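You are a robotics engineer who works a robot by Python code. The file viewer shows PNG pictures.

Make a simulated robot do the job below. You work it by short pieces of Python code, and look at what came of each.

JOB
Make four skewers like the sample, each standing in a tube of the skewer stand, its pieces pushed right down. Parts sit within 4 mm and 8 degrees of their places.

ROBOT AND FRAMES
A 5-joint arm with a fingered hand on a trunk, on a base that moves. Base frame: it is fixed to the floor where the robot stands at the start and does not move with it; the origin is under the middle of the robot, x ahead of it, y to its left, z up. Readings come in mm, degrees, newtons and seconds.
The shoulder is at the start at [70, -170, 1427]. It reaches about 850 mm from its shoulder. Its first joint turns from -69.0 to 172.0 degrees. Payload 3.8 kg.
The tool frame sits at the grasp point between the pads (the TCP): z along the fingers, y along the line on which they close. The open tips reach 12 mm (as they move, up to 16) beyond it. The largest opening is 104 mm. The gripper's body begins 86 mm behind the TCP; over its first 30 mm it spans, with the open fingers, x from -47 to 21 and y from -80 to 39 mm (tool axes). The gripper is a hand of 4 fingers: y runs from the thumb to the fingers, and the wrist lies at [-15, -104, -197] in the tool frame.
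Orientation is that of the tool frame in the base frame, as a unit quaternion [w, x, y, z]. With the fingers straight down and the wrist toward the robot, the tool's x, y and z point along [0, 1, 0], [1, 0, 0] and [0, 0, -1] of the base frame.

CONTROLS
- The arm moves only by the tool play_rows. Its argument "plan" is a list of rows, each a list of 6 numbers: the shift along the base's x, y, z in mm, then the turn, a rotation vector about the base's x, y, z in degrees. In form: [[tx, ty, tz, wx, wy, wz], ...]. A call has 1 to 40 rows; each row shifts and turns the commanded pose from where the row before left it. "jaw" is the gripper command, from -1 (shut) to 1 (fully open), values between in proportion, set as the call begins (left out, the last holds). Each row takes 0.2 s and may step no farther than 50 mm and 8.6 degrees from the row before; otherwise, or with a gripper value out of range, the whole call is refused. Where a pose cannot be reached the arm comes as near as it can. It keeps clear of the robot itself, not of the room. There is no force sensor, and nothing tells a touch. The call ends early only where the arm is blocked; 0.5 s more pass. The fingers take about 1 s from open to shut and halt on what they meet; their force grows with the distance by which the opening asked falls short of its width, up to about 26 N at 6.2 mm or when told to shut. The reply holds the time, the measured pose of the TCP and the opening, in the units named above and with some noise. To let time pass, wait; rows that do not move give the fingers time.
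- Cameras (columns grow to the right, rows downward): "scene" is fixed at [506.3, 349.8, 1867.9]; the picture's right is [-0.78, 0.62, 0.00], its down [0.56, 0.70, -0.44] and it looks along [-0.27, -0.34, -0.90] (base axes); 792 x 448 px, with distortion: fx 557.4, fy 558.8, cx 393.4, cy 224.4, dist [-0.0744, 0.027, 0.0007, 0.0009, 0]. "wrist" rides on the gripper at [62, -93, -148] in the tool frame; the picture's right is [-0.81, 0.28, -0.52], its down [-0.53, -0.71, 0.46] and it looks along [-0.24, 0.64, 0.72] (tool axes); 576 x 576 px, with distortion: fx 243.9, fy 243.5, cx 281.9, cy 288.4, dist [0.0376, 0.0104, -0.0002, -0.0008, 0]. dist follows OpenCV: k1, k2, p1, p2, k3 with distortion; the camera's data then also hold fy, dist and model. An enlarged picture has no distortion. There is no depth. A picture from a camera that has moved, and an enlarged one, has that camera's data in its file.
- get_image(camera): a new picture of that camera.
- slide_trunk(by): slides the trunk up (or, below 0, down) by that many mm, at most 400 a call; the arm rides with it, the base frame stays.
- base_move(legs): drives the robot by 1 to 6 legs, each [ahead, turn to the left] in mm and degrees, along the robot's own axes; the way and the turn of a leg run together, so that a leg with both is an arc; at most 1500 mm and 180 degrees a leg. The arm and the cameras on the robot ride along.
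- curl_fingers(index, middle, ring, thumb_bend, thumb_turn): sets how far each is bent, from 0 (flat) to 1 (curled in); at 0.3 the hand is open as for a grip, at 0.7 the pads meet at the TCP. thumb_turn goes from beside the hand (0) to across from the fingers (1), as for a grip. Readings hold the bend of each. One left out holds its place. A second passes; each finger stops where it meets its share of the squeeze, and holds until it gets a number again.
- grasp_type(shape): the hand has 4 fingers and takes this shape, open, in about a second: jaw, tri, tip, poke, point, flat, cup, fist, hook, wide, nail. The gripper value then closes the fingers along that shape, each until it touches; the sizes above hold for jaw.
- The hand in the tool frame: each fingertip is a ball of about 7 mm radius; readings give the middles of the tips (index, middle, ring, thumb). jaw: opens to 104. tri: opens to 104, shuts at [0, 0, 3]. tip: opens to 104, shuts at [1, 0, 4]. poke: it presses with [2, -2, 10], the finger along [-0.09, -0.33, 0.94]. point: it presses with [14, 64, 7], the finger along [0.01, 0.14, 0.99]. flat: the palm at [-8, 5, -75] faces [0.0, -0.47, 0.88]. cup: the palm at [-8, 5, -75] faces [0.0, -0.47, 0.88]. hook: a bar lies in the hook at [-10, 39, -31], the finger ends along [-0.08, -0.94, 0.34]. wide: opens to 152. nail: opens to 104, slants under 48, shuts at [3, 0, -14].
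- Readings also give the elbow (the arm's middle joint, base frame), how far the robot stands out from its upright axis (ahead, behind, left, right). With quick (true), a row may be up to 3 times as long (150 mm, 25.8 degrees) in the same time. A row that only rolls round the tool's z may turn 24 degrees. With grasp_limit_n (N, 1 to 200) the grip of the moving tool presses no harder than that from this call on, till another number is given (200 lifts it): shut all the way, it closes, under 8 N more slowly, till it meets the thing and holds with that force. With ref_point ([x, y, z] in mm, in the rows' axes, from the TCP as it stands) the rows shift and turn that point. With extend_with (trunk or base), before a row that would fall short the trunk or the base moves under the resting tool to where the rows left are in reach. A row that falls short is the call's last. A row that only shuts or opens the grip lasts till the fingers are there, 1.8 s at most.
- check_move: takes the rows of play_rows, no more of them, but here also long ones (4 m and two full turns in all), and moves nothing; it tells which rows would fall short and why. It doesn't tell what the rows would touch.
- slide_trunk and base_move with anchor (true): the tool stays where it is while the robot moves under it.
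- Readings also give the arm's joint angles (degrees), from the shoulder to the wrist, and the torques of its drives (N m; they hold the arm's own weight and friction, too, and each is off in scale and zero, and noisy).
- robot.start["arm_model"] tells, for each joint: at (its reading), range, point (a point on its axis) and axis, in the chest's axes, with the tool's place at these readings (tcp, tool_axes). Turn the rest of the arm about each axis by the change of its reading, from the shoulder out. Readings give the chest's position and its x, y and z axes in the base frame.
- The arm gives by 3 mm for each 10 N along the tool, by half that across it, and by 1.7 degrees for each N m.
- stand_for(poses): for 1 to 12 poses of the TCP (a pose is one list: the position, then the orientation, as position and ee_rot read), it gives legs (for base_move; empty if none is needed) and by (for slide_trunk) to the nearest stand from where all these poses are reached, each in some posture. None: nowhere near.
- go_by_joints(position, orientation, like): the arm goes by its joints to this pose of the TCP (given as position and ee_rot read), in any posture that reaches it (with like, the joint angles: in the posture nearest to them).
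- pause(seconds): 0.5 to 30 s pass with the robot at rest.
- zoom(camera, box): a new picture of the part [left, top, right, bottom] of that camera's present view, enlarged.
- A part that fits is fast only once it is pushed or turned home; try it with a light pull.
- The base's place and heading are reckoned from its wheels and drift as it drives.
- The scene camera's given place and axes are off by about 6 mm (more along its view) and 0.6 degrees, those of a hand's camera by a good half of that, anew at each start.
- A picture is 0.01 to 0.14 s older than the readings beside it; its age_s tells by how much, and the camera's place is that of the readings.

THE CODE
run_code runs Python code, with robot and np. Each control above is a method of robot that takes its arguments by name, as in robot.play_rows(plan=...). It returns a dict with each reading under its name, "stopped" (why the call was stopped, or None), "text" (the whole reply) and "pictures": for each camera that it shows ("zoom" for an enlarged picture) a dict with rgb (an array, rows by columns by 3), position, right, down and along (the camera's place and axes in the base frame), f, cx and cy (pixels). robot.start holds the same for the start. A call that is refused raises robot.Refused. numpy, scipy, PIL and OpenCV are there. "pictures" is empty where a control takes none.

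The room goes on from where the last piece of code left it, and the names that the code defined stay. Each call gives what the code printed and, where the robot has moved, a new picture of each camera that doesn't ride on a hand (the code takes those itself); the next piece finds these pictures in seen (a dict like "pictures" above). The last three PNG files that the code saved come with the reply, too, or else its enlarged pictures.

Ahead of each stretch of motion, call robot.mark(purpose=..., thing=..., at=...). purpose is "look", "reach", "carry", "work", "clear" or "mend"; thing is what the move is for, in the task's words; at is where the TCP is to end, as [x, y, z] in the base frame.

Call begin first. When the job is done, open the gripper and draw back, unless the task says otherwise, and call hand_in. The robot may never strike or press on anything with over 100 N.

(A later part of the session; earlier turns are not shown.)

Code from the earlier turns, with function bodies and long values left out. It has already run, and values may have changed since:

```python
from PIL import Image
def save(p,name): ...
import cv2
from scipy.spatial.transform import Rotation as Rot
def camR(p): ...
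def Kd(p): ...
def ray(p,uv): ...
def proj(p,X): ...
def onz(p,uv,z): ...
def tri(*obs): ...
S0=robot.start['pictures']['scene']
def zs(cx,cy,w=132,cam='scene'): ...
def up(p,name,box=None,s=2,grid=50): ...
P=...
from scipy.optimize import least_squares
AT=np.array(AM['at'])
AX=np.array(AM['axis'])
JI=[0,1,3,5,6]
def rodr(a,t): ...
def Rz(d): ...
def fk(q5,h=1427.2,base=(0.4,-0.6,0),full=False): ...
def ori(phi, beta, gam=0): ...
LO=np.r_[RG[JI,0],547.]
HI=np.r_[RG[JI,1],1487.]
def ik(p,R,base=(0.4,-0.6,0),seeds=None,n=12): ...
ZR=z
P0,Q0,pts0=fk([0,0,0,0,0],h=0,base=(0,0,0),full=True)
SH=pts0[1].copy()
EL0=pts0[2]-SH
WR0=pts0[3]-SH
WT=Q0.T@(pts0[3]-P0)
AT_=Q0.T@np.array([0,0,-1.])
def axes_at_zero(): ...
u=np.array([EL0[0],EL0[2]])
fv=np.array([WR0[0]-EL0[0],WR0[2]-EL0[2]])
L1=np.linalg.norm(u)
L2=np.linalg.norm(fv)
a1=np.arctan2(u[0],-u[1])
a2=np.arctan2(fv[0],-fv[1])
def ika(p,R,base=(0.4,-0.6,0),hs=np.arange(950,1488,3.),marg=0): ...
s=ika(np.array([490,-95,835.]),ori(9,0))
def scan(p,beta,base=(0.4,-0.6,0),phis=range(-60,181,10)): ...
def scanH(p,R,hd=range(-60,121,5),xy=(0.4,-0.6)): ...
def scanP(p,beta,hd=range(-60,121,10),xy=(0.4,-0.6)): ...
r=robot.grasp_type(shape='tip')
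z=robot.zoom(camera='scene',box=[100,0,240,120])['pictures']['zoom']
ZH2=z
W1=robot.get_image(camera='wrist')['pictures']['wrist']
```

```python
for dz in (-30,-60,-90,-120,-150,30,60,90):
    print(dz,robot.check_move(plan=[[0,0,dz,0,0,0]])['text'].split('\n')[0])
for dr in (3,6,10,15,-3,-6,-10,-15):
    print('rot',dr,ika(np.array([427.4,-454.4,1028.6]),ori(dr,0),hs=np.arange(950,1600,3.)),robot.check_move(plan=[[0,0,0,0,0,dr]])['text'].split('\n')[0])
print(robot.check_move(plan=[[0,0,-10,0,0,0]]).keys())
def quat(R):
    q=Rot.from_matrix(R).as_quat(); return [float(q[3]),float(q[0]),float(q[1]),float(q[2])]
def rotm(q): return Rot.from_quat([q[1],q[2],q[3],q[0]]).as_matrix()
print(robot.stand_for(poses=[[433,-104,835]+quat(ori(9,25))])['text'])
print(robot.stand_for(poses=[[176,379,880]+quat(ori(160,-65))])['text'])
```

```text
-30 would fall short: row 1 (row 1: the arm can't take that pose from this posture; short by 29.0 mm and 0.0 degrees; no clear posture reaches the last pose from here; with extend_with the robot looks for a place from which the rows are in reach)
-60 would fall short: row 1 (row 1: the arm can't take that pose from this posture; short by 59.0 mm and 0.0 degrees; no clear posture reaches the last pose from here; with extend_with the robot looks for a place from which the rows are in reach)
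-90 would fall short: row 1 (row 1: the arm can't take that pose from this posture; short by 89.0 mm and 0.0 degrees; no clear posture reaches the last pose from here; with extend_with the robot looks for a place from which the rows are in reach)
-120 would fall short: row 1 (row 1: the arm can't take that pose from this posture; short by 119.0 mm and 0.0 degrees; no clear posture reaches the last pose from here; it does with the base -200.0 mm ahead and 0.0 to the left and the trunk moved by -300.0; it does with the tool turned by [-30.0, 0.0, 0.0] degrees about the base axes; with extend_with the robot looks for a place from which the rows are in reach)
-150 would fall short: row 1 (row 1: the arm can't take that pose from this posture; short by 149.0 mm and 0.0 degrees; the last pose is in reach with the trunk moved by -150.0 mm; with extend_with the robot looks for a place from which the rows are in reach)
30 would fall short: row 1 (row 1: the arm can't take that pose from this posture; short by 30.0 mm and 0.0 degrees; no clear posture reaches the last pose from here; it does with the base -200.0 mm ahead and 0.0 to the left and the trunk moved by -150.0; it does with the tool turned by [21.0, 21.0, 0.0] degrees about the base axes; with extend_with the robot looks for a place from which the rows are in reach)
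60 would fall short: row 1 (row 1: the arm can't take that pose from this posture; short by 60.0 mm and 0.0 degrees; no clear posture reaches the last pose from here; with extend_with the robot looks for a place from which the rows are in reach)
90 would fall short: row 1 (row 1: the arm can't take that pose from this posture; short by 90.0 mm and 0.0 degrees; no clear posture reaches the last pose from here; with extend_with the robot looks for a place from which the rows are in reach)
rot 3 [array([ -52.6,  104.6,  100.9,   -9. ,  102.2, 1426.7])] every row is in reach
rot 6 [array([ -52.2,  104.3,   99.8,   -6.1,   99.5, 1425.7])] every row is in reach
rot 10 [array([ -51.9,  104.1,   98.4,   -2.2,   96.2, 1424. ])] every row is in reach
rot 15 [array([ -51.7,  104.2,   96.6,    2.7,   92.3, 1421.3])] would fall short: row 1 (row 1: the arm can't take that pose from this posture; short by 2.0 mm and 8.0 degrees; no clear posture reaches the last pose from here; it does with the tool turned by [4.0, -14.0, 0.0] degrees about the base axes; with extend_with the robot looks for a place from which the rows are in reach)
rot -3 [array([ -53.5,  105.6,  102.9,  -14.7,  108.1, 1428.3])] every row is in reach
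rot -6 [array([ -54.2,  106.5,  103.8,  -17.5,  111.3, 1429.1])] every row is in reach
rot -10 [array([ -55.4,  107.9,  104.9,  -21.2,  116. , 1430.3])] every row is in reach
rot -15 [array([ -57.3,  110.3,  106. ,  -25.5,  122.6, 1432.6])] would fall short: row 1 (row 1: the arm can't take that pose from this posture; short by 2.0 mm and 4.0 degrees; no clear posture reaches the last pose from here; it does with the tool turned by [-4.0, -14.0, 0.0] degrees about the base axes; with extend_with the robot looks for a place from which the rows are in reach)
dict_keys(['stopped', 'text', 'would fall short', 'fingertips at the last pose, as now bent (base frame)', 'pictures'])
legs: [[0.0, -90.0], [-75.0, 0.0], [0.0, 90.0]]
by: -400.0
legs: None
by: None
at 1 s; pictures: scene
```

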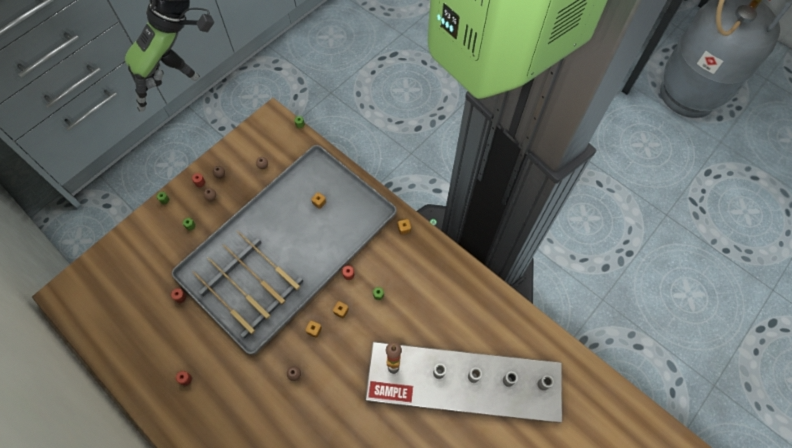

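```python
def pose(r): return np.array(r['position'],float),rotm(r['ee_rot'])
p_,R_=pose(r)
def ontool(p,uv,x,pp=p_,RR=R_):
    o,v=ray(p,uv);o=RR.T@(o-pp);v=RR.T@v;return o+v*(x-o[0])/v[0]
for n,uv,x in [('itip',(296,403),1.5),('idip',(296,381),3),('ipip',(297,347),5),('imcp',(290,280),9),('ttip',(492,289),.5),('tip',(476,275),1),('tmcp',(425,228),3),('tbase',(390,205),5),('mpip',(325,310),-9),('mdip',(357,310),-9),('mtip',(360,276),-9),('ring',(385,75),-15),('cam',(527,93),62)]:
    print(n,ontool(ZH2,uv,x))
print(proj(ZH2,[p_+R_@np.array(f) for f in r['fingertips']]),proj(ZH2,p_+R_@np.array([62,-93,-148])))
wz=zs(290,360,200,'wrist'); 
im=wz['rgb'].copy()
for f in r['fingertips']:
    X=p_+R_@np.array(f); c=proj(wz,X); d=((X-wz['position'])@camR(wz))[2]
    cv2.circle(im,(int(c[0]*16),int(c[1]*16)),int(7*wz['f']/d*16),(255,0,0),1,cv2.LINE_AA,4)
up({'rgb':im},'w.png',s=1.6)
z=zs(165,60,200); up(z,'zh.png',box=[200,0,600,447],s=2)
```

```text
itip [ 1.5 48.1 -8.5]
idip [  3.   42.1 -23.2]
ipip [  5.   32.8 -44.8]
imcp [  9.   18.8 -88.1]
ttip [  0.5 -69.2 -11.3]
tip [  1.  -64.7 -25.8]
tmcp [  3.  -51.5 -71.4]
tbase [  5.  -41.  -96.2]
mpip [ -9.   10.4 -43.6]
mdip [ -9.   -3.4 -33.6]
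mtip [ -9.  -13.2 -52.4]
ring [ -15.   -70.  -146.8]
cam [  62.  -111.  -169.1]
[[289.1 425.2]
 [349.3 297.6]
 [337.6 266.5]
 [483.3 314.6]] [507.2 145.5]
at 1 s; pictures: w.png, zh.png
```

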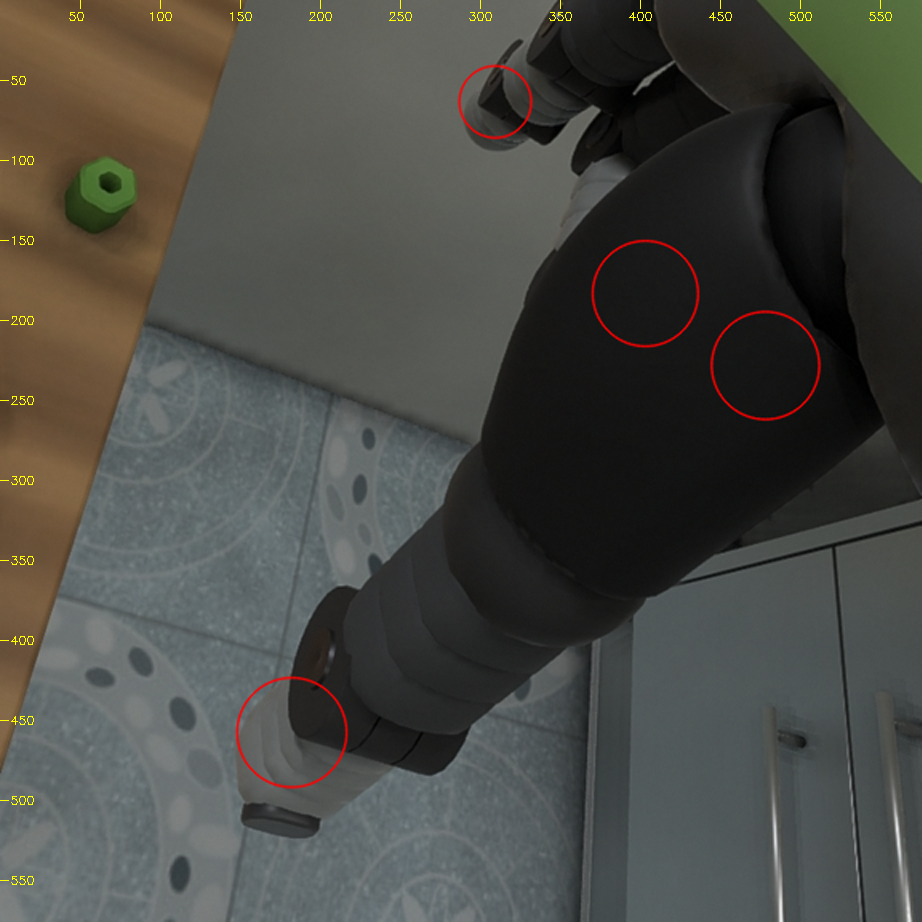

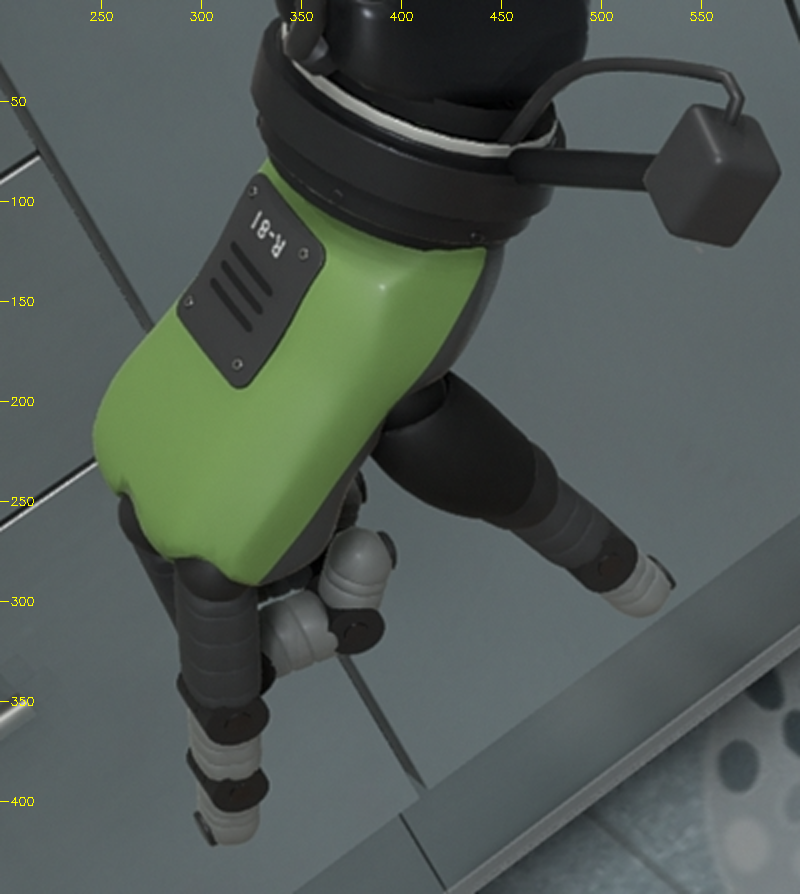

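```python
def hand_spheres(w):
    y=w/2+7; zt=6
    it=np.array([1,y,zt]);im=np.array([9,28,-76.]); tt=np.array([0.5,-y,zt]);tb=np.array([5,-31,-84.])
    idp=it+(im-it)*.17+[0,1,0]; ipp=it+(im-it)*.46+[0,1,0]
    tip=tt+(tb-tt)*.18; tm=tt+(tb-tt)*.66+[0,-2,0]
    caps=[(it,idp,7,8.5),(idp,ipp,9,9.5),(ipp,im,10,10.5),(tt,tip,7.5,9),(tip,tm,9.5,11),(tm,tb,16,18),
     ((-9,26,-78),(-9,20,-32),10,10),((-9,20,-32),(-9,6,-24),9.5,8.5),((-9,6,-24),(-9,-3,-43),8.5,7.5),
     ((-28,22,-80),(-27,17,-37),10,10),((-27,17,-37),(-26,2,-30),9.5,8.5),((-26,2,-30),(-25,-7.5,-49),8.5,7.5),
     ((7,22,-82),(2,-50,-128),16,20),((-30,20,-82),(-30,-50,-128),17,18),((-10,22,-82),(-15,-50,-128),18,20),
     ((-15,-66,-143),(-15,-104,-197),46,46),((65,-101,-157),(65,-101,-157.1),22,22),((20,-85,-150),(65,-101,-157),6,6)]
    C=[];Rr=[];ID=[]
    for k,(a,b,r0,r1) in enumerate(caps):
        a=np.array(a,float);b=np.array(b,float);n=max(2,int(np.linalg.norm(b-a)/(0.6*min(r0,r1)))+1)
        for t in np.linspace(0,1,n): C.append(a+(b-a)*t);Rr.append(r0+(r1-r0)*t);ID.append(k)
    return np.array(C),np.array(Rr),np.array(ID)
PC={k:onz(p,uv,837)[:2] for k,(p,uv) in P.items()}
TUBE={1:np.array([313.,241.6]),2:np.array([267,287.2]),3:np.array([221.3,332.8]),4:np.array([176.,378.6]),0:np.array([372.8,182.])}
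SK={1:((424.9,-52.8),(454.4,-234)),2:((464,-45.6),(492.9,-227.5)),3:((502.8,-39.2),(532.5,-221.8)),4:((541.4,-33.1),(571.5,-214.5))}
TR=[(605.8,-244.4),(569,-6),(164.5,-71.8),(202.1,-308.6)]
PR={'g':11,'r':11.3,'b':13.3,'o':14.5}
# obstacles: (name, a_xy, b_xy, radius, top)
def obstacles(gone=(),standing=()):
    O=[('rim',TR[i],TR[(i+1)%4],3,826) for i in range(4)]
    O+=[('rail',(560.7,-45.6),(407.9,-68.7),5,831),('rail',(582,-167.7),(428.5,-190.1),5,834)]
    O+=[(k,v,v,PR[k[0]],837+(2 if k=='o3' else 0)) for k,v in PC.items() if k not in gone]
    O+=[('sk%d'%k,a,b,4,840) for k,(a,b) in SK.items() if 'sk%d'%k not in gone]
    O+=[('tube%d'%k,v,v,11,859) for k,v in TUBE.items()]+[('plate',(390,165),(170,385),55,821)]
    for k,n in [(0,4)]+list(standing):
        O.append(('rod%d'%k,TUBE[k],TUBE[k],2,1003)); O.append(('hdl%d'%k,TUBE[k],TUBE[k],5.5,879))
        if n: O.append(('stack%d'%k,TUBE[k],TUBE[k],14,879+24*n))
    return O
def clear_pts(X,rr,O):
    best=((X[:,2]-rr).min()-812,'table',int((X[:,2]-rr).argmin())); res=[]
    for n,a,b,r,top in O:
        a=np.array(a,float);d=np.array(b,float)-a
        t=np.clip((X[:,:2]-a)@d/(d@d+1e-9),0,1)
        dh=np.linalg.norm(X[:,:2]-a-t[:,None]*d,axis=1)-r; dz=X[:,2]-top
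        s=np.where((dh>0)&(dz>0),np.hypot(dh,dz),np.maximum(dh,dz))-rr
        i=s.argmin();res.append((s[i],n,int(i)))
    return best,min(res)
_HS={}
def clearance(p,R,w,O):
    if w not in _HS:_HS[w]=hand_spheres(w)
    C,rr,ID=_HS[w]; t,o=clear_pts(p+C@R.T,rr,O)
    return round(float(t[0]),1),round(float(o[0]),1),o[1],int(ID[o[2]])
GP=np.array([1,0,6.])  # pinch point in the tool frame
def tcp_for(c,R): return np.array(c,float)-R@GP
gone0=['sk1','sk2','sk3','sk4']
for k in PC:
    O=obstacles(gone=gone0+[k]); row=[]
    for ph in range(0,241,15):
        R=ori(ph,-56);p=tcp_for([*PC[k],825],R);c=clearance(p,R,36,O)
        sols=[(th,s) for th in range(-60,121,5) for s in ika(p,R,(0.4,-.6,th),hs=np.arange(1150,1488,12.),marg=4)]
        if sols: row.append('%d:[%d..%d] %.0f%s'%(ph,sols[0][0],sols[-1][0],c[1],'' if c[1]>6 else '('+c[2]+')'))
    print(k,PC[k],' | '.join(row))
print(c)
```

```text
g1 [ 539.6 -408.1] 0:[25..40] 17 | 30:[-10..5] 15 | 45:[10..10] 7 | 60:[5..25] 8 | 75:[5..35] 14 | 90:[10..55] 16 | 105:[20..40] 11 | 120:[25..35] 12
g2 [ 525.7 -316.6] 0:[35..120] 14 | 30:[-30..-30] 12 | 45:[5..5] 11 | 60:[10..20] 9 | 75:[10..35] 6(b1) | 90:[15..40] 4(b1) | 105:[15..45] 10 | 120:[25..50] 16 | 135:[35..50] 9 | 150:[40..50] 8
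r1 [ 456.4 -398.9] 30:[-10..-5] -8(b2) | 45:[0..5] -9(b1) | 60:[0..20] -9(b1) | 75:[0..30] -4(b1) | 90:[5..50] 0(b2) | 105:[10..40] -6(b2) | 120:[20..45] -9(b2) | 135:[30..40] -9(b2)
b1 [ 454.9 -352. ] 0:[30..30] 21 | 30:[-20..-20] 13 | 60:[0..15] 4(b2) | 75:[0..30] -1(b2) | 90:[5..35] -2(b2) | 105:[10..45] -1(r1) | 120:[20..50] -6(r1) | 135:[25..55] -7(r1) | 150:[20..20] -4(r1)
b2 [ 410.4 -389.2] 30:[-10..-10] 8 | 45:[-5..0] 13 | 60:[-5..15] 4(g4) | 75:[-5..25] 17 | 90:[0..35] 16 | 105:[10..40] 21 | 120:[20..45] 17
b3 [ 323.2 -348. ] 45:[-10..-5] 11 | 60:[-15..10] 11 | 75:[-15..20] 14 | 90:[-5..35] 18 | 105:[0..45] 21 | 120:[-5..50] 25 | 135:[-5..0] 28
r2 [ 619.7 -191.9] 0:[50..95] -8(rim) | 15:[45..70] -8(rim) | 45:[-15..-15] -8(rim) | 60:[25..25] -6(rim) | 75:[25..40] -4(rim) | 90:[25..50] -2(rim) | 105:[25..55] -4(rail) | 120:[30..60] -4(rim) | 135:[45..60] -6(rim) | 150:[50..60] -8(rim)
r3 [326.8 -21.1] 0:[115..120] 7 | 60:[15..15] -6(rim) | 75:[30..30] -8(rim) | 90:[35..40] -8(rim) | 105:[40..50] -8(rim) | 120:[55..65] -8(rim) | 135:[25..80] -7(rim) | 150:[90..95] -5(rim) | 165:[110..110] -3(rim) | 180:[30..30] -1(rim)
g3 [306.6  50.9] 75:[30..30] 36 | 90:[45..45] 18 | 105:[55..55] 15 | 120:[60..65] 24 | 135:[75..80] 16 | 150:[90..95] 6 | 165:[110..110] 4(r3) | 180:[40..40] 7
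o1 [383.9  31.6] 0:[110..110] 6(stack0) | 15:[120..120] 19 | 75:[30..30] 4(o4) | 90:[40..40] 6 | 105:[45..55] 5(r3) | 120:[40..65] 10 | 135:[40..80] 16 | 150:[50..95] 9 | 165:[35..105] 8 | 180:[40..40] 13
o2 [447.5  30.1] 0:[100..105] -42(stack0) | 15:[105..120] -0(stack0) | 60:[5..5] 1(o1) | 90:[40..40] 11 | 105:[40..55] 3(o1) | 120:[35..65] -1(o1) | 135:[45..80] -1(o1) | 150:[50..90] 5(o1) | 165:[90..105] 10 | 180:[45..45] 14 | 195:[45..45] 13
o3 [ 278.8 -191.7] 30:[-15..-15] 37 | 45:[0..0] 31 | 60:[5..10] 27 | 75:[5..20] 26 | 90:[0..35] 28 | 105:[0..50] 29 | 120:[60..65] 9 | 135:[80..80] 11 | 150:[0..0] 31
o4 [175.2 -29.7] 60:[20..20] 10 | 75:[35..35] 6 | 105:[60..60] 3(rim) | 120:[75..75] 1(rim) | 150:[105..105] 2(rim) | 165:[120..120] 4(rim) | 195:[-30..-30] 7
g4 [ 198.1 -385.8] 0:[-50..-50] 26 | 30:[-25..-20] 21 | 45:[-30..-10] 26 | 60:[-30..5] 32 | 75:[-20..20] 38 | 90:[-30..35] 42 | 105:[-25..45] 44 | 120:[-25..-20] 48
r4 [689.6 -43.1] 0:[65..90] 52 | 15:[65..105] 9 | 30:[60..85] 6(b4) | 60:[0..35] 11 | 75:[45..45] 26 | 90:[40..55] 18 | 105:[45..65] 8 | 120:[45..85] 14 | 135:[50..70] 23 | 150:[60..70] 47
b4 [524.4  76.2] 0:[95..105] 12 | 15:[95..115] -37(stack0) | 30:[95..120] -33(stack0) | 75:[20..25] 12 | 90:[45..45] 8 | 105:[45..60] 11 | 120:[45..70] 19 | 135:[45..85] 14 | 150:[55..95] 12 | 165:[60..95] 15 | 180:[75..105] 25 | 195:[60..60] 10
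(5.9, 30.4, 'rim', 2)
at 1 s; pictures: none, as the robot has not moved
```

```python
for z in range(600,1200,100):
    print(z,onz(ZR,(288,62),z),onz(ZR,(435,203),z),onz(ZR,(500,150),z))
for z in (1100,1200,1250,1300): print('chest',z,onz(S0,(429,48),z),onz(S0,(478,97),z),onz(S0,(585,45),z))
for z in (100,200,300): print('base',z,onz(ZR,(215,245),z),onz(ZR,(396,330),z),onz(ZR,(396,395),z))
def solveH(p,R,h,xy=(0.4,-0.6),hd=np.arange(-60,131,2.)):
    "headings at which the pose is reached with the chest at h"
    out=[]
    for th in hd:
        for s in ika(np.array(p,float),R,(xy[0],xy[1],th),hs=np.arange(h-150,h+151,15.)):
            def f(x):
                P_,Q=fk(x[:5],h,(xy[0],xy[1],x[5])); return np.r_[P_-p,Rot.from_matrix(Q@R.T).as_rotvec()*300]
            if any(abs(o[5]-th)<6 and abs(o[1]-s[1])<15 for o in out): continue
            q=least_squares(f,np.r_[s[:5],th],max_nfev=30)
            if q.cost<.01 and np.all(q.x[:5]>LO[:5]+2) and np.all(q.x[:5]<HI[:5]-2) and not any(np.abs(q.x-o).max()<1 for o in out): out.append(q.x)
    return out
for k in (1,4):
  for h in (1300,1380,1427,1480):
    print('tube',k,h,'skewer',solveH([*TUBE[k],925],ori(135.2,-65),h),'piece',solveH([*TUBE[k],1030],ori(135.2,-56),h))
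for k in (1,4):
  for h in (1300,1380,1427,1480):
    print('pick',k,h,solveH([SK[k][0][0]+8,SK[k][0][1]-52,840],ori(9.2,25),h))
```

```text
600 [-299.7 -327.6  600. ] [-294.8   34.8  600. ] [-453.7   30.4  600. ]
700 [-236.2 -274.1  700. ] [-231.6   59.7  700. ] [-378.    55.6  700. ]
800 [-172.6 -220.7  800. ] [-168.4   84.5  800. ] [-302.3   80.8  800. ]
900 [-109.  -167.3  900. ] [-105.2  109.4  900. ] [-226.6  106.   900. ]
1000 [ -45.4 -113.9 1000. ] [ -42.   134.2 1000. ] [-150.8  131.2 1000. ]
1100 [  18.1  -60.4 1100. ] [  21.1  159.  1100. ] [ -75.1  156.4 1100. ]
chest 1100 [  -0.9 -184.  1100. ] [   5.2  -44.8 1100. ] [-234.3  -12.2 1100. ]
chest 1200 [  65.1 -114.5 1200. ] [  70.5    6.6 1200. ] [-137.9   35.  1200. ]
chest 1250 [  98.2  -79.7 1250. ] [ 103.1   32.3 1250. ] [ -89.7   58.5 1250. ]
chest 1300 [ 131.2  -45.  1300. ] [ 135.7   58.  1300. ] [ -41.4   82.1 1300. ]
base 100 [-153.  -316.1  100. ] [-322.3   77.   100. ] [-221.   179.3  100. ]
base 200 [-115.7 -278.4  200. ] [-275.4   92.5  200. ] [-179.8  188.9  200. ]
base 300 [ -78.4 -240.8  300. ] [-228.6  107.9  300. ] [-138.7  198.6  300. ]
tube 1 1300 skewer [array([-48.5,  25.6, 136.2, -15.3, -56.6,  71.4])] piece []
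tube 1 1380 skewer [array([-47. ,  19.5, 119.4,  -1. , -60.3,  75.2])] piece []
tube 1 1427 skewer [array([-44.5,  16.6, 108.6,   7. , -61.8,  77.4])] piece [array([-48.5,  31. , 136. , -21.5, -45.5,  73.7])]
tube 1 1480 skewer [array([-40.4,  14. ,  95. ,  16.1, -63. ,  79.6])] piece [array([-48.1,  25.7, 125.3, -12.1, -49. ,  76.5])]
tube 4 1300 skewer [array([-35.6, -15.1, 133.7, -27.3, -87.3,  89.4])] piece []
tube 4 1380 skewer [array([-33.5, -11.6, 116.8, -12.7, -84.6,  87.9])] piece []
tube 4 1427 skewer [array([-30.8, -10.1, 105.8,  -4.5, -83.5,  87. ])] piece [array([-32.5, -11.5, 133.5, -37.4, -78.7,  88.8])]
tube 4 1480 skewer [array([-26.6,  -8.7,  92. ,   5. , -82.5,  86. ])] piece [array([-32.2,  -9.3, 122.8, -27. , -76.7,  88.5])]
pick 1 1300 [array([-49.1,  61.8, 120.2, -24.9,  94.5,  31.7])]
pick 1 1380 [array([-46.4,  46.2, 104.4, -14.4,  83.9,  38.4])]
pick 1 1427 [array([-43.4,  39.1,  93.3,  -7.3,  79.5,  42.1])]
pick 1 1480 [array([-38.5,  32.6,  78.5,   1.8,  75.5,  46. ])]
pick 4 1300 [array([-45.9,  71.8, 104.7, -16.4, 111.3,  40.8])]
pick 4 1380 [array([-42. ,  55.2,  89.2,  -7.5,  99.8,  48.4])]
pick 4 1427 [array([-38.2,  47.3,  77.3,  -0.5,  94.6,  52.5])]
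pick 4 1480 [array([-32.1,  39.9,  60. ,   9.7,  89.7,  57.3])]
at 1 s; pictures: none, as the robot has not moved
```

```python
def armsol(Wb,ab,h,br):
    r=np.stack([Wb[:,0]-SH[0],Wb[:,1]-SH[1],Wb[:,2]-h],1); d2=(r**2).sum(1)
    with np.errstate(invalid='ignore'):
        q4=np.arccos((d2-L1**2-L2**2)/(2*L1*L2))+a1-a2
        rx=u[0]+L2*np.sin(a2+q4); rz=u[1]-L2*np.cos(a2+q4)
        q2=np.arcsin(r[:,1]/rz)
    if br: q2=np.pi-q2
    q1=np.arctan2(r[:,0],-r[:,2])-np.arctan2(rx,-rz*np.cos(q2)); q1=(q1+np.pi/2)%(2*np.pi)-np.pi/2
    ey=np.cos(q2);ez=-np.sin(q2)
    e=np.stack([-ez*np.sin(q1),ey,ez*np.cos(q1)],1)
    return q1,q2,q4,(e*ab).sum(1)
def finish(q1,q2,q4,Rb):
    a=Rb@AT_
    F=rodr(np.array([0,-1.,0]),q1)@rodr(np.array([-1.,0,0]),q2)@rodr(np.array([0,-1.,0]),q4)
    al=F.T@a; q6=np.arctan2(al[0],-al[2])
    G=(F@rodr(np.array([0,-1.,0]),q6)).T@Rb@Q0.T
    return np.degrees([q1,q2,q4,q6,-np.arctan2(G[1,0],G[0,0])])
def Rzv(d):
    t=np.radians(d);M=np.zeros((len(t),3,3));M[:,0,0]=M[:,1,1]=np.cos(t);M[:,1,0]=np.sin(t);M[:,0,1]=-np.sin(t);M[:,2,2]=1;return M
def fam(c,beta,h,xy,phi=None,th=None,gam=0,gp=None,marg=3):
    "pinch point c; one of phi/th is given, the other is solved. Gives (phi,th,q)"
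    gp=GP if gp is None else gp
    Rt=ori(0,beta,gam); w=Rt@(WT-gp); a=Rt@AT_; c=np.array(c,float)-[xy[0],xy[1],0]
    def ev(s,br):
        ph=s if phi is None else phi+0*s; t=s if th is None else th+0*s
        A=Rzv(ph-t); return armsol(Rzv(-t)@c+A@w,A@a,h,br)+(ph,t)
    s=np.arange(-90,270,1.) if phi is None else np.arange(-70,131,1.); out=[]
    for br in (0,1):
        g=ev(s,br)[3]
        for i in np.nonzero(g[:-1]*g[1:]<=0)[0]:
            x=s[i]+g[i]/(g[i]-g[i+1]+1e-12); q1,q2,q4,_,ph,t=[v[0] for v in ev(np.array([x]),br)]
            q=finish(q1,q2,q4,Rz(ph-t)@Rt)
            if np.all(q>LO[:5]+marg) and np.all(q<HI[:5]-marg) and abs(q[3])<85: out.append((round(ph,2),round(t,2),q))
    return out
for xy in [(-64,-26),(-90,-37)]:
  for h in (1380,1450):
    print('==',xy,h)
    for k in (1,4): print(' tube',k,fam([*TUBE[k],1040],-56,h,xy,phi=135.2),fam([*TUBE[k],925],-65,h,xy,phi=135.2))
    for k in (1,4): print(' sk',k,fam([SK[k][0][0]+8,SK[k][0][1]-52,835],25,h,xy,phi=9.2))
    for k in PC:
        S=[s for ph in range(0,230,3) for s in fam([*PC[k],825],-56,h,xy,phi=ph)]
        print(' ',k,[(s[0],round(s[1])) for s in S[::max(1,len(S)//6)]+S[-1:]])
```

```text
5.0), -3), (np.float64(60.0), 12), (np.float64(75.0), 24), (np.float64(90.0), 35), (np.float64(105.0), 47), (np.float64(120.0), 62), (np.float64(126.0), 71)]
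  o4 [(np.float64(60.0), 18), (np.float64(75.0), 31), (np.float64(90.0), 44), (np.float64(105.0), 57), (np.float64(120.0), 70), (np.float64(135.0), 84), (np.float64(150.0), 100), (np.float64(162.0), 113)]
  g4 [(np.float64(3.0), -50), (np.float64(18.0), -30), (np.float64(33.0), -15), (np.float64(48.0), -3), (np.float64(63.0), 7), (np.float64(78.0), 20), (np.float64(90.0), 35)]
  r4 []
  b4 [(np.float64(0.0), 105), (np.float64(12.0), 109), (np.float64(24.0), 120), (np.float64(78.0), 31), (np.float64(90.0), 49), (np.float64(102.0), 60), (np.float64(114.0), 69), (np.float64(126.0), 80), (np.float64(126.0), 80)]
== (-90, -37) 1380
 tube 1 [(np.float64(135.2), np.float64(68.49), array([-37.7,  60.4, 135.8, -26.3, -17.7]))] [(np.float64(135.2), np.float64(72.88), array([-37.6,  33.9, 112.5,  -1.8, -46.3]))]
 tube 4 [(np.float64(135.2), np.float64(88.9), array([-23.4,  22.5, 140. , -53.4, -44.8]))] [(np.float64(135.2), np.float64(84.41), array([-25.1,   5.4, 113.9, -18.5, -69.1]))]
 sk 1 [(np.float64(9.2), np.float64(47.15), array([-42.1,  52.5,  94.5, -12. ,  96.3]))]
 sk 4 [(np.float64(9.2), np.float64(59.11), array([-39.5,  58.6,  71.9,   1.5, 110.5]))]
  g1 [(np.float64(33.0), -15), (np.float64(39.0), 7), (np.float64(45.0), 16), (np.float64(51.0), 22), (np.float64(57.0), 26), (np.float64(63.0), 29), (np.float64(69.0), 33), (np.float64(75.0), 39), (np.float64(75.0), 39)]
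  g2 [(np.float64(0.0), 79), (np.float64(39.0), -14), (np.float64(48.0), 12), (np.float64(57.0), 22), (np.float64(66.0), 28), (np.float64(75.0), 32), (np.float64(84.0), 38), (np.float64(93.0), 45), (np.float64(93.0), 45)]
  r1 [(np.float64(30.0), -23), (np.float64(39.0), 0), (np.float64(48.0), 11), (np.float64(57.0), 17), (np.float64(66.0), 22), (np.float64(75.0), 26), (np.float64(84.0), 32), (np.float64(90.0), 39)]
  b1 [(np.float64(30.0), -34), (np.float64(42.0), 1), (np.float64(54.0), 14), (np.float64(66.0), 21), (np.float64(78.0), 27), (np.float64(90.0), 34), (np.float64(99.0), 43)]
  b2 [(np.float64(27.0), -29), (np.float64(39.0), -2), (np.float64(51.0), 9), (np.float64(63.0), 16), (np.float64(75.0), 22), (np.float64(87.0), 29), (np.float64(99.0), 42), (np.float64(99.0), 42)]
  b3 [(np.float64(24.0), -30), (np.float64(39.0), -7), (np.float64(54.0), 5), (np.float64(69.0), 13), (np.float64(84.0), 21), (np.float64(99.0), 30), (np.float64(114.0), 47), (np.float64(114.0), 47)]
  r2 [(np.float64(0.0), 81), (np.float64(9.0), 86), (np.float64(51.0), 1), (np.float64(60.0), 30), (np.float64(69.0), 39), (np.float64(78.0), 45), (np.float64(87.0), 51), (np.float64(93.0), 56)]
  r3 [(np.float64(63.0), 15), (np.float64(78.0), 30), (np.float64(93.0), 42), (np.float64(108.0), 50), (np.float64(123.0), 58), (np.float64(138.0), 67), (np.float64(153.0), 80), (np.float64(165.0), 97)]
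  g3 [(np.float64(72.0), 24), (np.float64(90.0), 42), (np.float64(108.0), 55), (np.float64(126.0), 65), (np.float64(144.0), 75), (np.float64(162.0), 89), (np.float64(177.0), 111)]
  o1 [(np.float64(69.0), 17), (np.float64(84.0), 37), (np.float64(99.0), 49), (np.float64(114.0), 57), (np.float64(129.0), 65), (np.float64(144.0), 73), (np.float64(159.0), 87), (np.float64(165.0), 97)]
  o2 [(np.float64(27.0), 117), (np.float64(78.0), 31), (np.float64(93.0), 47), (np.float64(108.0), 56), (np.float64(123.0), 63), (np.float64(138.0), 72), (np.float64(153.0), 87), (np.float64(153.0), 87)]
  o3 [(np.float64(39.0), -8), (np.float64(57.0), 9), (np.float64(75.0), 21), (np.float64(93.0), 31), (np.float64(111.0), 41), (np.float64(129.0), 56), (np.float64(144.0), 81)]
  o4 [(np.float64(69.0), 30), (np.float64(78.0), 36), (np.float64(87.0), 43), (np.float64(96.0), 49), (np.float64(105.0), 55), (np.float64(114.0), 61), (np.float64(120.0), 65)]
  g4 [(np.float64(9.0), -42), (np.float64(24.0), -24), (np.float64(39.0), -11), (np.float64(54.0), -3), (np.float64(69.0), 5), (np.float64(84.0), 13), (np.float64(99.0), 26), (np.float64(111.0), 45)]
  r4 [(np.float64(66.0), 39), (np.float64(69.0), 46), (np.float64(72.0), 50), (np.float64(75.0), 54), (np.float64(78.0), 56), (np.float64(81.0), 59), (np.float64(84.0), 61), (np.float64(87.0), 64), (np.float64(90.0), 67), (np.float64(90.0), 67)]
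  b4 [(np.float64(18.0), 100), (np.float64(33.0), 114), (np.float64(81.0), 38), (np.float64(96.0), 55), (np.float64(111.0), 64), (np.float64(126.0), 72), (np.float64(141.0), 85), (np.float64(141.0), 85)]
== (-90, -37) 1450
 tube 1 [(np.float64(135.2), np.float64(72.37), array([-39.8,  48. , 124.7, -16.4, -28.3]))] [(np.float64(135.2), np.float64(76.8), array([-34.9,  27.5,  96.6,  10.2, -50.6]))]
 tube 4 [(np.float64(135.2), np.float64(87.82), array([-25.4,  15.1, 127.5, -38.6, -52.7]))] [(np.float64(135.2), np.float64(84.73), array([-22.4,   4.4,  97.8,  -5.1, -70. ]))]
 sk 1 [(np.float64(9.2), np.float64(52.52), array([-36.3,  41.7,  76.8,  -1.3,  88.8]))]
 sk 4 [(np.float64(9.2), np.float64(67.28), array([-30.7,  46.7,  47.1,  15.8, 102.8]))]
  g1 [(np.float64(42.0), 16), (np.float64(45.0), 20), (np.float64(48.0), 24), (np.float64(48.0), 24)]
  g2 [(np.float64(42.0), -2), (np.float64(48.0), 12), (np.float64(54.0), 21), (np.float64(60.0), 27), (np.float64(66.0), 33), (np.float64(72.0), 38), (np.float64(75.0), 42)]
  r1 [(np.float64(33.0), -12), (np.float64(39.0), 1), (np.float64(45.0), 9), (np.float64(51.0), 16), (np.float64(57.0), 21), (np.float64(63.0), 26), (np.float64(69.0), 32), (np.float64(69.0), 32)]
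  b1 [(np.float64(33.0), -22), (np.float64(39.0), -5), (np.float64(45.0), 6), (np.float64(51.0), 13), (np.float64(57.0), 19), (np.float64(63.0), 24), (np.float64(69.0), 29), (np.float64(75.0), 33), (np.float64(81.0), 41), (np.float64(81.0), 41)]
  b2 [(np.float64(27.0), -30), (np.float64(36.0), -7), (np.float64(45.0), 6), (np.float64(54.0), 14), (np.float64(63.0), 21), (np.float64(72.0), 28), (np.float64(78.0), 34)]
  b3 [(np.float64(21.0), -37), (np.float64(33.0), -15), (np.float64(45.0), 0), (np.float64(57.0), 10), (np.float64(69.0), 19), (np.float64(81.0), 27), (np.float64(93.0), 39), (np.float64(96.0), 44)]
  r2 [(np.float64(60.0), 32), (np.float64(63.0), 37), (np.float64(66.0), 41), (np.float64(69.0), 45), (np.float64(69.0), 45)]
  r3 [(np.float64(60.0), 9), (np.float64(75.0), 27), (np.float64(90.0), 42), (np.float64(105.0), 53), (np.float64(120.0), 64), (np.float64(135.0), 76), (np.float64(150.0), 95), (np.float64(150.0), 95)]
  g3 [(np.float64(69.0), 18), (np.float64(84.0), 36), (np.float64(99.0), 51), (np.float64(114.0), 62), (np.float64(129.0), 73), (np.float64(144.0), 85), (np.float64(159.0), 102), (np.float64(162.0), 108)]
  o1 [(np.float64(21.0), 126), (np.float64(75.0), 25), (np.float64(87.0), 40), (np.float64(99.0), 51), (np.float64(111.0), 60), (np.float64(123.0), 69), (np.float64(135.0), 78), (np.float64(147.0), 92), (np.float64(147.0), 92)]
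  o2 [(np.float64(6.0), 105), (np.float64(21.0), 121), (np.float64(75.0), 26), (np.float64(90.0), 46), (np.float64(105.0), 58), (np.float64(120.0), 69), (np.float64(135.0), 84), (np.float64(135.0), 84)]
  o3 [(np.float64(0.0), 126), (np.float64(45.0), -3), (np.float64(60.0), 12), (np.float64(75.0), 24), (np.float64(90.0), 35), (np.float64(105.0), 47), (np.float64(120.0), 62), (np.float64(126.0), 70)]
  o4 [(np.float64(63.0), 19), (np.float64(78.0), 33), (np.float64(93.0), 46), (np.float64(108.0), 58), (np.float64(123.0), 71), (np.float64(138.0), 85), (np.float64(153.0), 101), (np.float64(162.0), 112)]
  g4 [(np.float64(6.0), -48), (np.float64(18.0), -31), (np.float64(30.0), -17), (np.float64(42.0), -7), (np.float64(54.0), 2), (np.float64(66.0), 11), (np.float64(78.0), 20), (np.float64(90.0), 33), (np.float64(90.0), 33)]
  r4 []
  b4 [(np.float64(9.0), 111), (np.float64(18.0), 114), (np.float64(27.0), 124), (np.float64(81.0), 38), (np.float64(90.0), 52), (np.float64(99.0), 60), (np.float64(108.0), 67), (np.float64(117.0), 75), (np.float64(120.0), 78)]
at 1 s; pictures: none, as the robot has not moved
```

```python
from scipy.ndimage import map_coordinates, gaussian_filter
from scipy.spatial import ConvexHull
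def pj(p,X):
    Xc=(np.atleast_2d(X)-p['position'])@p['R']; return Xc[:,:2]/Xc[:,2:]*p['f']+[p['cx'],p['cy']]
def prep(p,sig=1.0):
    p['R']=camR(p)
    lab=cv2.cvtColor(p['rgb'].astype(np.float32)/255,cv2.COLOR_RGB2Lab); lab[...,0]*=0.7
    gx=np.stack([gaussian_filter(lab[...,i],sig,order=(0,1)) for i in range(3)],-1);gy=np.stack([gaussian_filter(lab[...,i],sig,order=(1,0)) for i in range(3)],-1)
    p['J']=np.stack([(gx*gx).sum(-1),(gx*gy).sum(-1),(gy*gy).sum(-1)],0); return p
def estr(p,pts,n):
    sh=pts.shape[:-1];c=[pts[...,1].ravel(),pts[...,0].ravel()]
    J=[map_coordinates(p['J'][i],c,order=1,mode='constant').reshape(sh) for i in range(3)]
    return np.sqrt(np.maximum(J[0]*n[...,0]**2+2*J[1]*n[...,0]*n[...,1]+J[2]*n[...,1]**2,0))
def rpoly(n,af,rc,m=72):
    "rounded polygon, flats facing 0 deg; af across flats"
    if n==0: t=np.linspace(0,2*np.pi,m,endpoint=False); return np.c_[np.cos(t),np.sin(t)]*af/2
    o=[];k=m//n;ka=k//3;Rv=(af/2-rc)/np.cos(np.pi/n)
    for i in range(n):
        a=(2*i+1)*np.pi/n;c=Rv*np.array([np.cos(a),np.sin(a)])
        arc=[c+rc*np.array([np.cos(b),np.sin(b)]) for b in np.linspace(a-np.pi/n,a+np.pi/n,ka)]
        a2_=a+2*np.pi/n;nx=Rv*np.array([np.cos(a2_),np.sin(a2_)])+rc*np.array([np.cos(a+np.pi/n),np.sin(a+np.pi/n)])
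        o+=arc+[arc[-1]+(nx-arc[-1])*t for t in np.linspace(0,1,k-ka+2)[1:-1]]
    return np.array(o)
DIM={'r':dict(n=0,af=22.4,H=24,hole=8.,rc=0,ch=1.),'g':dict(n=6,af=19.5,H=24,hole=7.5,rc=3,ch=1.),'o':dict(n=4,af=22,H=22,hole=7.5,rc=3.5,ch=1.),'b':dict(n=0,af=26.5,H=23,hole=8.,rc=0,ch=0)}
def piece_model(kind,D=None):
    "origin at the middle of the top face; gives hull points and rings"
    D=D or DIM[kind]; H=D['H']
    z=lambda P_,h:np.c_[P_,np.full(len(P_),h)]
    if kind=='b':
        Rr=D['af']/2; hull=np.vstack([z(rpoly(0,2*np.sqrt(max(Rr**2-h*h,1)),0,60),h-H/2) for h in np.linspace(-H/2,H/2,17)])
        return hull,[z(rpoly(0,D['hole'],0,36),0)]
    ch=D['ch'];A=rpoly(D['n'],D['af'],D['rc']);Bq=rpoly(D['n'],D['af']-2*ch,max(D['rc']-ch,.1))
    hull=np.vstack([z(Bq,0),z(A,-ch),z(A,-H+ch),z(Bq,-H)])
    return hull,[z(rpoly(D['n'],D['hole'],1.2 if D['n'] else 0,36),0)]
def edge_pts(p,hull,rings,step=3.):
    "3D sample points (as weights over model points) and image normals"
    idx=[];N=[];off=len(hull)
    if len(hull):
        U=pj(p,hull);v=ConvexHull(U).vertices;acc=0
        for a,b in zip(v,np.roll(v,-1)):
            d=U[b]-U[a];L=np.linalg.norm(d)
            while acc<L:
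                idx.append((a,b,acc/L));N.append([d[1]/L,-d[0]/L]);acc+=step
            acc-=L
    for rg in rings:
        U=pj(p,rg);closed=np.linalg.norm(rg[0]-rg[-1])<3*np.linalg.norm(rg[0]-rg[1])+1e-6 and len(rg)>3;acc=0
        for a in range(len(rg)-(0 if closed else 1)):
            b=(a+1)%len(rg);d=U[b]-U[a];L=np.linalg.norm(d)
            while acc<L:
                idx.append((off+a,off+b,acc/L));N.append([d[1]/L,-d[0]/L]);acc+=step*.7
            acc-=L
        off+=len(rg)
    I=np.array(idx);return I[:,0].astype(int),I[:,1].astype(int),I[:,2:],np.array(N)
def allp(m): return np.vstack([m[0]]+list(m[1])) if len(m[0]) else np.vstack(list(m[1]))
def coarse(p,m,rng=40,st=1.5,cap=5):
    a,b,t,N=edge_pts(p,*m);X=allp(m);U=pj(p,X[a]*(1-t)+X[b]*t)
    if len(U)>150: k=np.linspace(0,len(U)-1,150).astype(int);U=U[k];N=N[k]
    g=np.arange(-rng,rng+.1,st);S=np.stack(np.meshgrid(g,g),-1).reshape(-1,2)
    s=np.minimum(estr(p,U[None]+S[:,None],N[None]),cap).mean(1);i=s.argmax();return S[i],s[i]
def efit(pics,fn,x0,rngs=(5,3,2,2),prior=None,thr=0.8,shift=None):
    "fn(x,i) gives the model for picture i; shift(x,i) an image shift"
    x=np.array(x0,float);sf=shift or (lambda x,i:0)
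    for rg in rngs:
        T=[]
        for i,p in enumerate(pics):
            m=fn(x,i);a,b,t,N=edge_pts(p,*m);X=allp(m);U=pj(p,X[a]*(1-t)+X[b]*t)+sf(x,i)
            s=np.arange(-rg,rg+.01,.25);E=estr(p,U[:,None]+s[None,:,None]*N[:,None],N[:,None]);k=(E*np.exp(-.5*(s/rg/1.5)**2)).argmax(1)
            mx=E[np.arange(len(k)),k];ok=(mx>thr)&(k>0)&(k<len(s)-1)
            T.append((a[ok],b[ok],t[ok],N[ok],(U+s[k][:,None]*N)[ok],np.sqrt(np.minimum(mx[ok],4)/4),ok.mean()))
        def res(x):
            o=[]
            for i,p in enumerate(pics):
                a,b,t,N,G,w,_=T[i];X=allp(fn(x,i));o.append(((pj(p,X[a]*(1-t)+X[b]*t)+sf(x,i)-G)*N).sum(1)*w)
            if prior is not None:o.append(prior(x))
            return np.concatenate(o)
        q=least_squares(res,x,loss='cauchy',f_scale=0.7,max_nfev=25);x=q.x
    return x,float(np.median(np.abs(q.fun))),[round(t[-1],2) for t in T]
def place(m,c,R): return (m[0]@R.T+c if len(m[0]) else m[0]),[g@R.T+c for g in m[1]]
def overlay(p,m,sh=0,size=260,pad=1.5,col=(0,255,255)):
    a,b,t,N=edge_pts(p,*m,step=4);X=allp(m);U=pj(p,X[a]*(1-t)+X[b]*t)+sh
    c=(U.min(0)+U.max(0))/2;hw=(U.max(0)-U.min(0)).max()/2*pad;s=size/2/hw
    M=np.array([[s,0,size/2-s*c[0]],[0,s,size/2-s*c[1]]]);im=cv2.warpAffine(p['rgb'],M,(size,size),flags=cv2.INTER_CUBIC)
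    for q in (U-c)*s+size/2: cv2.circle(im,(int(q[0]*16),int(q[1]*16)),10,col,-1,cv2.LINE_AA,4)
    return im
def sheet(ims,name,n=4,labels=None):
    ims=[i.copy() for i in ims]
    if labels:
        for i,l in zip(ims,labels): cv2.putText(i,str(l),(3,14),0,.45,(255,255,255),1,cv2.LINE_AA)
    while len(ims)%n: ims.append(ims[0]*0)
    Image.fromarray(np.vstack([np.hstack(ims[i:i+n]) for i in range(0,len(ims),n)])).save(name)
def zat(full,X,cam,w=None):
    c=proj(full,X); w=w or (132 if cam=='scene' else 96)
    return prep(zs(c[0],c[1],w,cam))
SZ={k:zat(S0,[*PC[k],828],'scene') for k in PC}
WZ0={k:zat(W1,[*PC[k],828],'wrist') for k in ['g1','g2','r1','b1','b2','b3','r2','r4']}
YAW={};ims=[];lab=[];SFIT={}
for k in PC:
    p=SZ[k];kind=k[0];m0=piece_model(kind);best=None
    for yw in ([0] if kind in 'rb' else np.arange(0,360/DIM[kind]['n'],7.5)):
        s,sc=coarse(p,place(m0,np.r_[PC[k],837],Rz(yw)),rng=9)
        if best is None or sc>best[0]:best=(sc,s,yw)
    c=onz(p,pj(p,np.r_[PC[k],837])[0]+best[1],837)
    def fn(x,i):
        D=dict(DIM[kind]);D['af']=x[3];D['H']=x[4];D['hole']=x[5];return place(piece_model(kind,D),np.r_[x[:2],837],Rz(x[2]))
    x0=np.r_[c[:2],best[2],DIM[kind]['af'],DIM[kind]['H'],DIM[kind]['hole']]
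    x,e,ok=efit([p],fn,x0,prior=lambda x:(x-x0)*.02)
    print(k,x,round(e,2),ok);SFIT[k]=x;ims.append(overlay(p,fn(x,0)));lab.append(k)
sheet(ims,'fit.png',4,lab)
```

```text
g1 [ 539.9 -407.9    0.    19.7   21.1    7.8] 0.18 [np.float64(1.0)]
g2 [ 525.8 -316.5   20.4   19.6   21.3    7.7] 0.18 [np.float64(1.0)]
r1 [ 456.5 -398.8   -3.1   22.6   24.3    8.1] 0.2 [np.float64(1.0)]
b1 [ 455.  -352.    -0.3   26.7   22.4    8.2] 0.15 [np.float64(0.96)]
b2 [ 410.6 -388.8  -11.7   27.1   23.3    8.2] 0.19 [np.float64(0.97)]
b3 [ 323.2 -348.     0.    27.3   23.8    8.2] 0.17 [np.float64(1.0)]
r2 [ 620.5 -191.5   -8.7   22.6   24.2    8. ] 0.22 [np.float64(1.0)]
r3 [326.9 -20.9  -4.7  22.7  23.9   8.1] 0.11 [np.float64(1.0)]
g3 [306.7  51.   44.2  19.6  21.1   7.8] 0.21 [np.float64(1.0)]
o1 [384.1  31.8  23.2  23.2  21.4   8.1] 0.23 [np.float64(1.0)]
o2 [447.5  30.3  27.1  23.1  21.7   8. ] 0.24 [np.float64(1.0)]
o3 [ 279.  -191.9   14.    23.1   21.7    8. ] 0.24 [np.float64(1.0)]
o4 [175.4 -30.1  66.8  23.   21.5   8. ] 0.24 [np.float64(0.98)]
g4 [ 196.5 -387.2   -3.5   19.4   21.5    7.8] 0.22 [np.float64(1.0)]
r4 [692.5 -43.5  -5.8  22.6  24.3   8.1] 0.16 [np.float64(1.0)]
b4 [525.1  75.9  -0.7  26.6  22.9   8.1] 0.2 [np.float64(0.96)]
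at 1 s; pictures: fit.png
```

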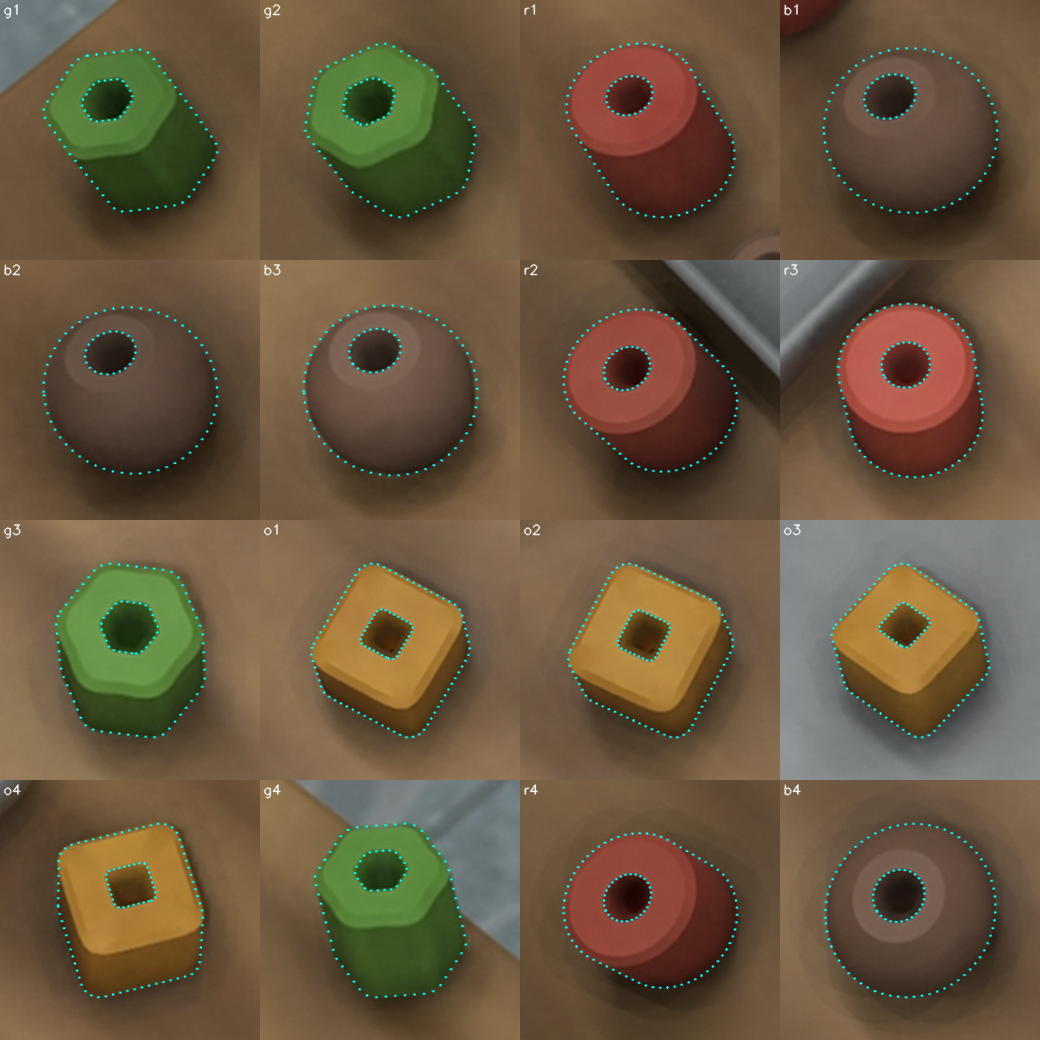

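```python
DIM['r'].update(af=22.6,H=24.2,hole=8.05);DIM['g'].update(af=19.6,H=21.3,hole=7.8);DIM['o'].update(af=23.1,H=21.6,hole=8.);DIM['b'].update(af=26.8,H=23.,hole=8.15)
MOD={k:piece_model(k) for k in 'rgob'}
def zr(P_,h): return np.c_[P_,np.full(len(P_),h)]
MOD['t']=(np.zeros((0,3)),[zr(rpoly(0,21.7,0,48),0),zr(rpoly(0,14.7,0,36),0)])
LM={k:np.r_[SFIT[k][:2],813+DIM[k[0]]['H']] for k in PC}
LY={k:(SFIT[k][2] if k[0] in 'go' else 0) for k in PC}
for k in (1,2,3,4): LM['t%d'%k]=np.r_[TUBE[k],858.];LY['t%d'%k]=0
CAL={'scene':np.zeros(6),'wrist':np.zeros(6)}   # shift (camera axes, mm), turn (deg)
BASE={0:np.zeros(3)}; BID=0; BPIV={0:np.zeros(2)}   # odometry -> world for each base place
def o2w(b,bid=None,piv=None):
    piv=BPIV[BID if bid is None else bid] if piv is None else piv
    R=Rz(b[2]);pv=np.r_[piv,0];return R,pv-R@pv+np.r_[b[:2],0]
def truecam(pos,R,cam,cal,b,piv):
    pos=pos+R@cal[:3];R=R@Rot.from_rotvec(np.radians(cal[3:])).as_matrix()
    if cam=='wrist':
        A,t=o2w(b,piv=piv);pos=A@pos+t;R=A@R
    return pos,R
def cal(p,cam,bid=None):
    "picture with the calibrated camera place in the world"
    if 'raw' not in p: p['raw']=(np.array(p['position'],float),camR(p));p['cam']=cam;p['bid']=BID if bid is None else bid
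    pos,R=truecam(*p['raw'],cam,CAL[cam],BASE[p['bid']],BPIV[p['bid']])
    p['position']=pos;p['R']=R;p['right'],p['down'],p['along']=R.T;return p
OBS=[];VID=[0]
def measure(p,k,rng=30):
    m=place(MOD[k[0]],LM[k],Rz(LY[k]));s,sc=coarse(p,m,rng)
    c0=pj(p,LM[k])[0]
    def fn(x,i):
        o=p['position'];return place(MOD[k[0]],o+(LM[k]-o)*(1+x[2]/100),Rz(LY[k]))
    x,e,ok=efit([p],fn,np.r_[s,0],shift=lambda x,i:x[:2],prior=lambda x:x[2:]*.3)
    uv=c0+x[:2];return uv,e,ok[0],sc,overlay(p,fn(x,0),x[:2],size=170),x
def addobs(p,k,uv,vid):
    OBS.append(dict(k=k,cam=p['cam'],bid=p['bid'],vid=vid,pos=p['raw'][0],R=p['raw'][1],xy=(uv-[p['cx'],p['cy']])/p['f']))
ims=[];lab=[]
for k in (1,2,3,4): SZ['t%d'%k]=zat(S0,LM['t%d'%k],'scene')
for cam,Z,vid in (('scene',SZ,0),('wrist',WZ0,1)):
    for k,p in Z.items():
        cal(p,cam,0);uv,e,ok,sc,im,x=measure(p,k,20 if cam=='scene' else 36);addobs(p,k,uv,vid)
        if cam=='wrist' or k[0]=='t': ims.append(im);lab.append(k);print(k,x,round(e,2),ok,round(sc,1),p['raw'][0],(p['raw'][1][:,2]*1000))
VID[0]=1
sheet(ims,'fit.png',6,lab)
```

```text
t1 [-0.6  2.9 -1.4] 0.43 1.0 3.8 [ 506.3  349.8 1867.9] [-273.  -343.6 -898.5]
t2 [-1.4  3.8 -1.3] 0.28 0.99 3.8 [ 506.3  349.8 1867.9] [-273.  -343.6 -898.5]
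t3 [-1.4  4.1 -1.3] 0.26 1.0 3.8 [ 506.3  349.8 1867.9] [-273.  -343.6 -898.5]
t4 [-1.4  2.9 -1.2] 0.29 0.99 3.5 [ 506.3  349.8 1867.9] [-273.  -343.6 -898.5]
g1 [-0.7 -5.3  2.8] 0.25 1.0 3.9 [ 334.1 -391.9 1175.3] [ 644.3 -242.3 -725.4]
g2 [13.   0.9  3.2] 0.25 1.0 3.7 [ 334.1 -391.9 1175.3] [ 644.3 -242.3 -725.4]
r1 [ -0.1 -20.7   3.1] 0.25 1.0 3.2 [ 334.1 -391.9 1175.3] [ 644.3 -242.3 -725.4]
b1 [ 10.7 -15.8   4.3] 0.24 0.88 1.5 [ 334.1 -391.9 1175.3] [ 644.3 -242.3 -725.4]
b2 [  9.9 -29.3   5.4] 0.31 0.76 1.3 [ 334.1 -391.9 1175.3] [ 644.3 -242.3 -725.4]
b3 [ 37.3 -39.1  -0.9] 0.27 0.26 0.5 [ 334.1 -391.9 1175.3] [ 644.3 -242.3 -725.4]
r2 [13.3 15.2  3.8] 0.25 0.8 2.6 [ 334.1 -391.9 1175.3] [ 644.3 -242.3 -725.4]
r4 [23.9 30.9  3.8] 0.25 1.0 3.2 [ 334.1 -391.9 1175.3] [ 644.3 -242.3 -725.4]
at 1 s; pictures: fit.png
```

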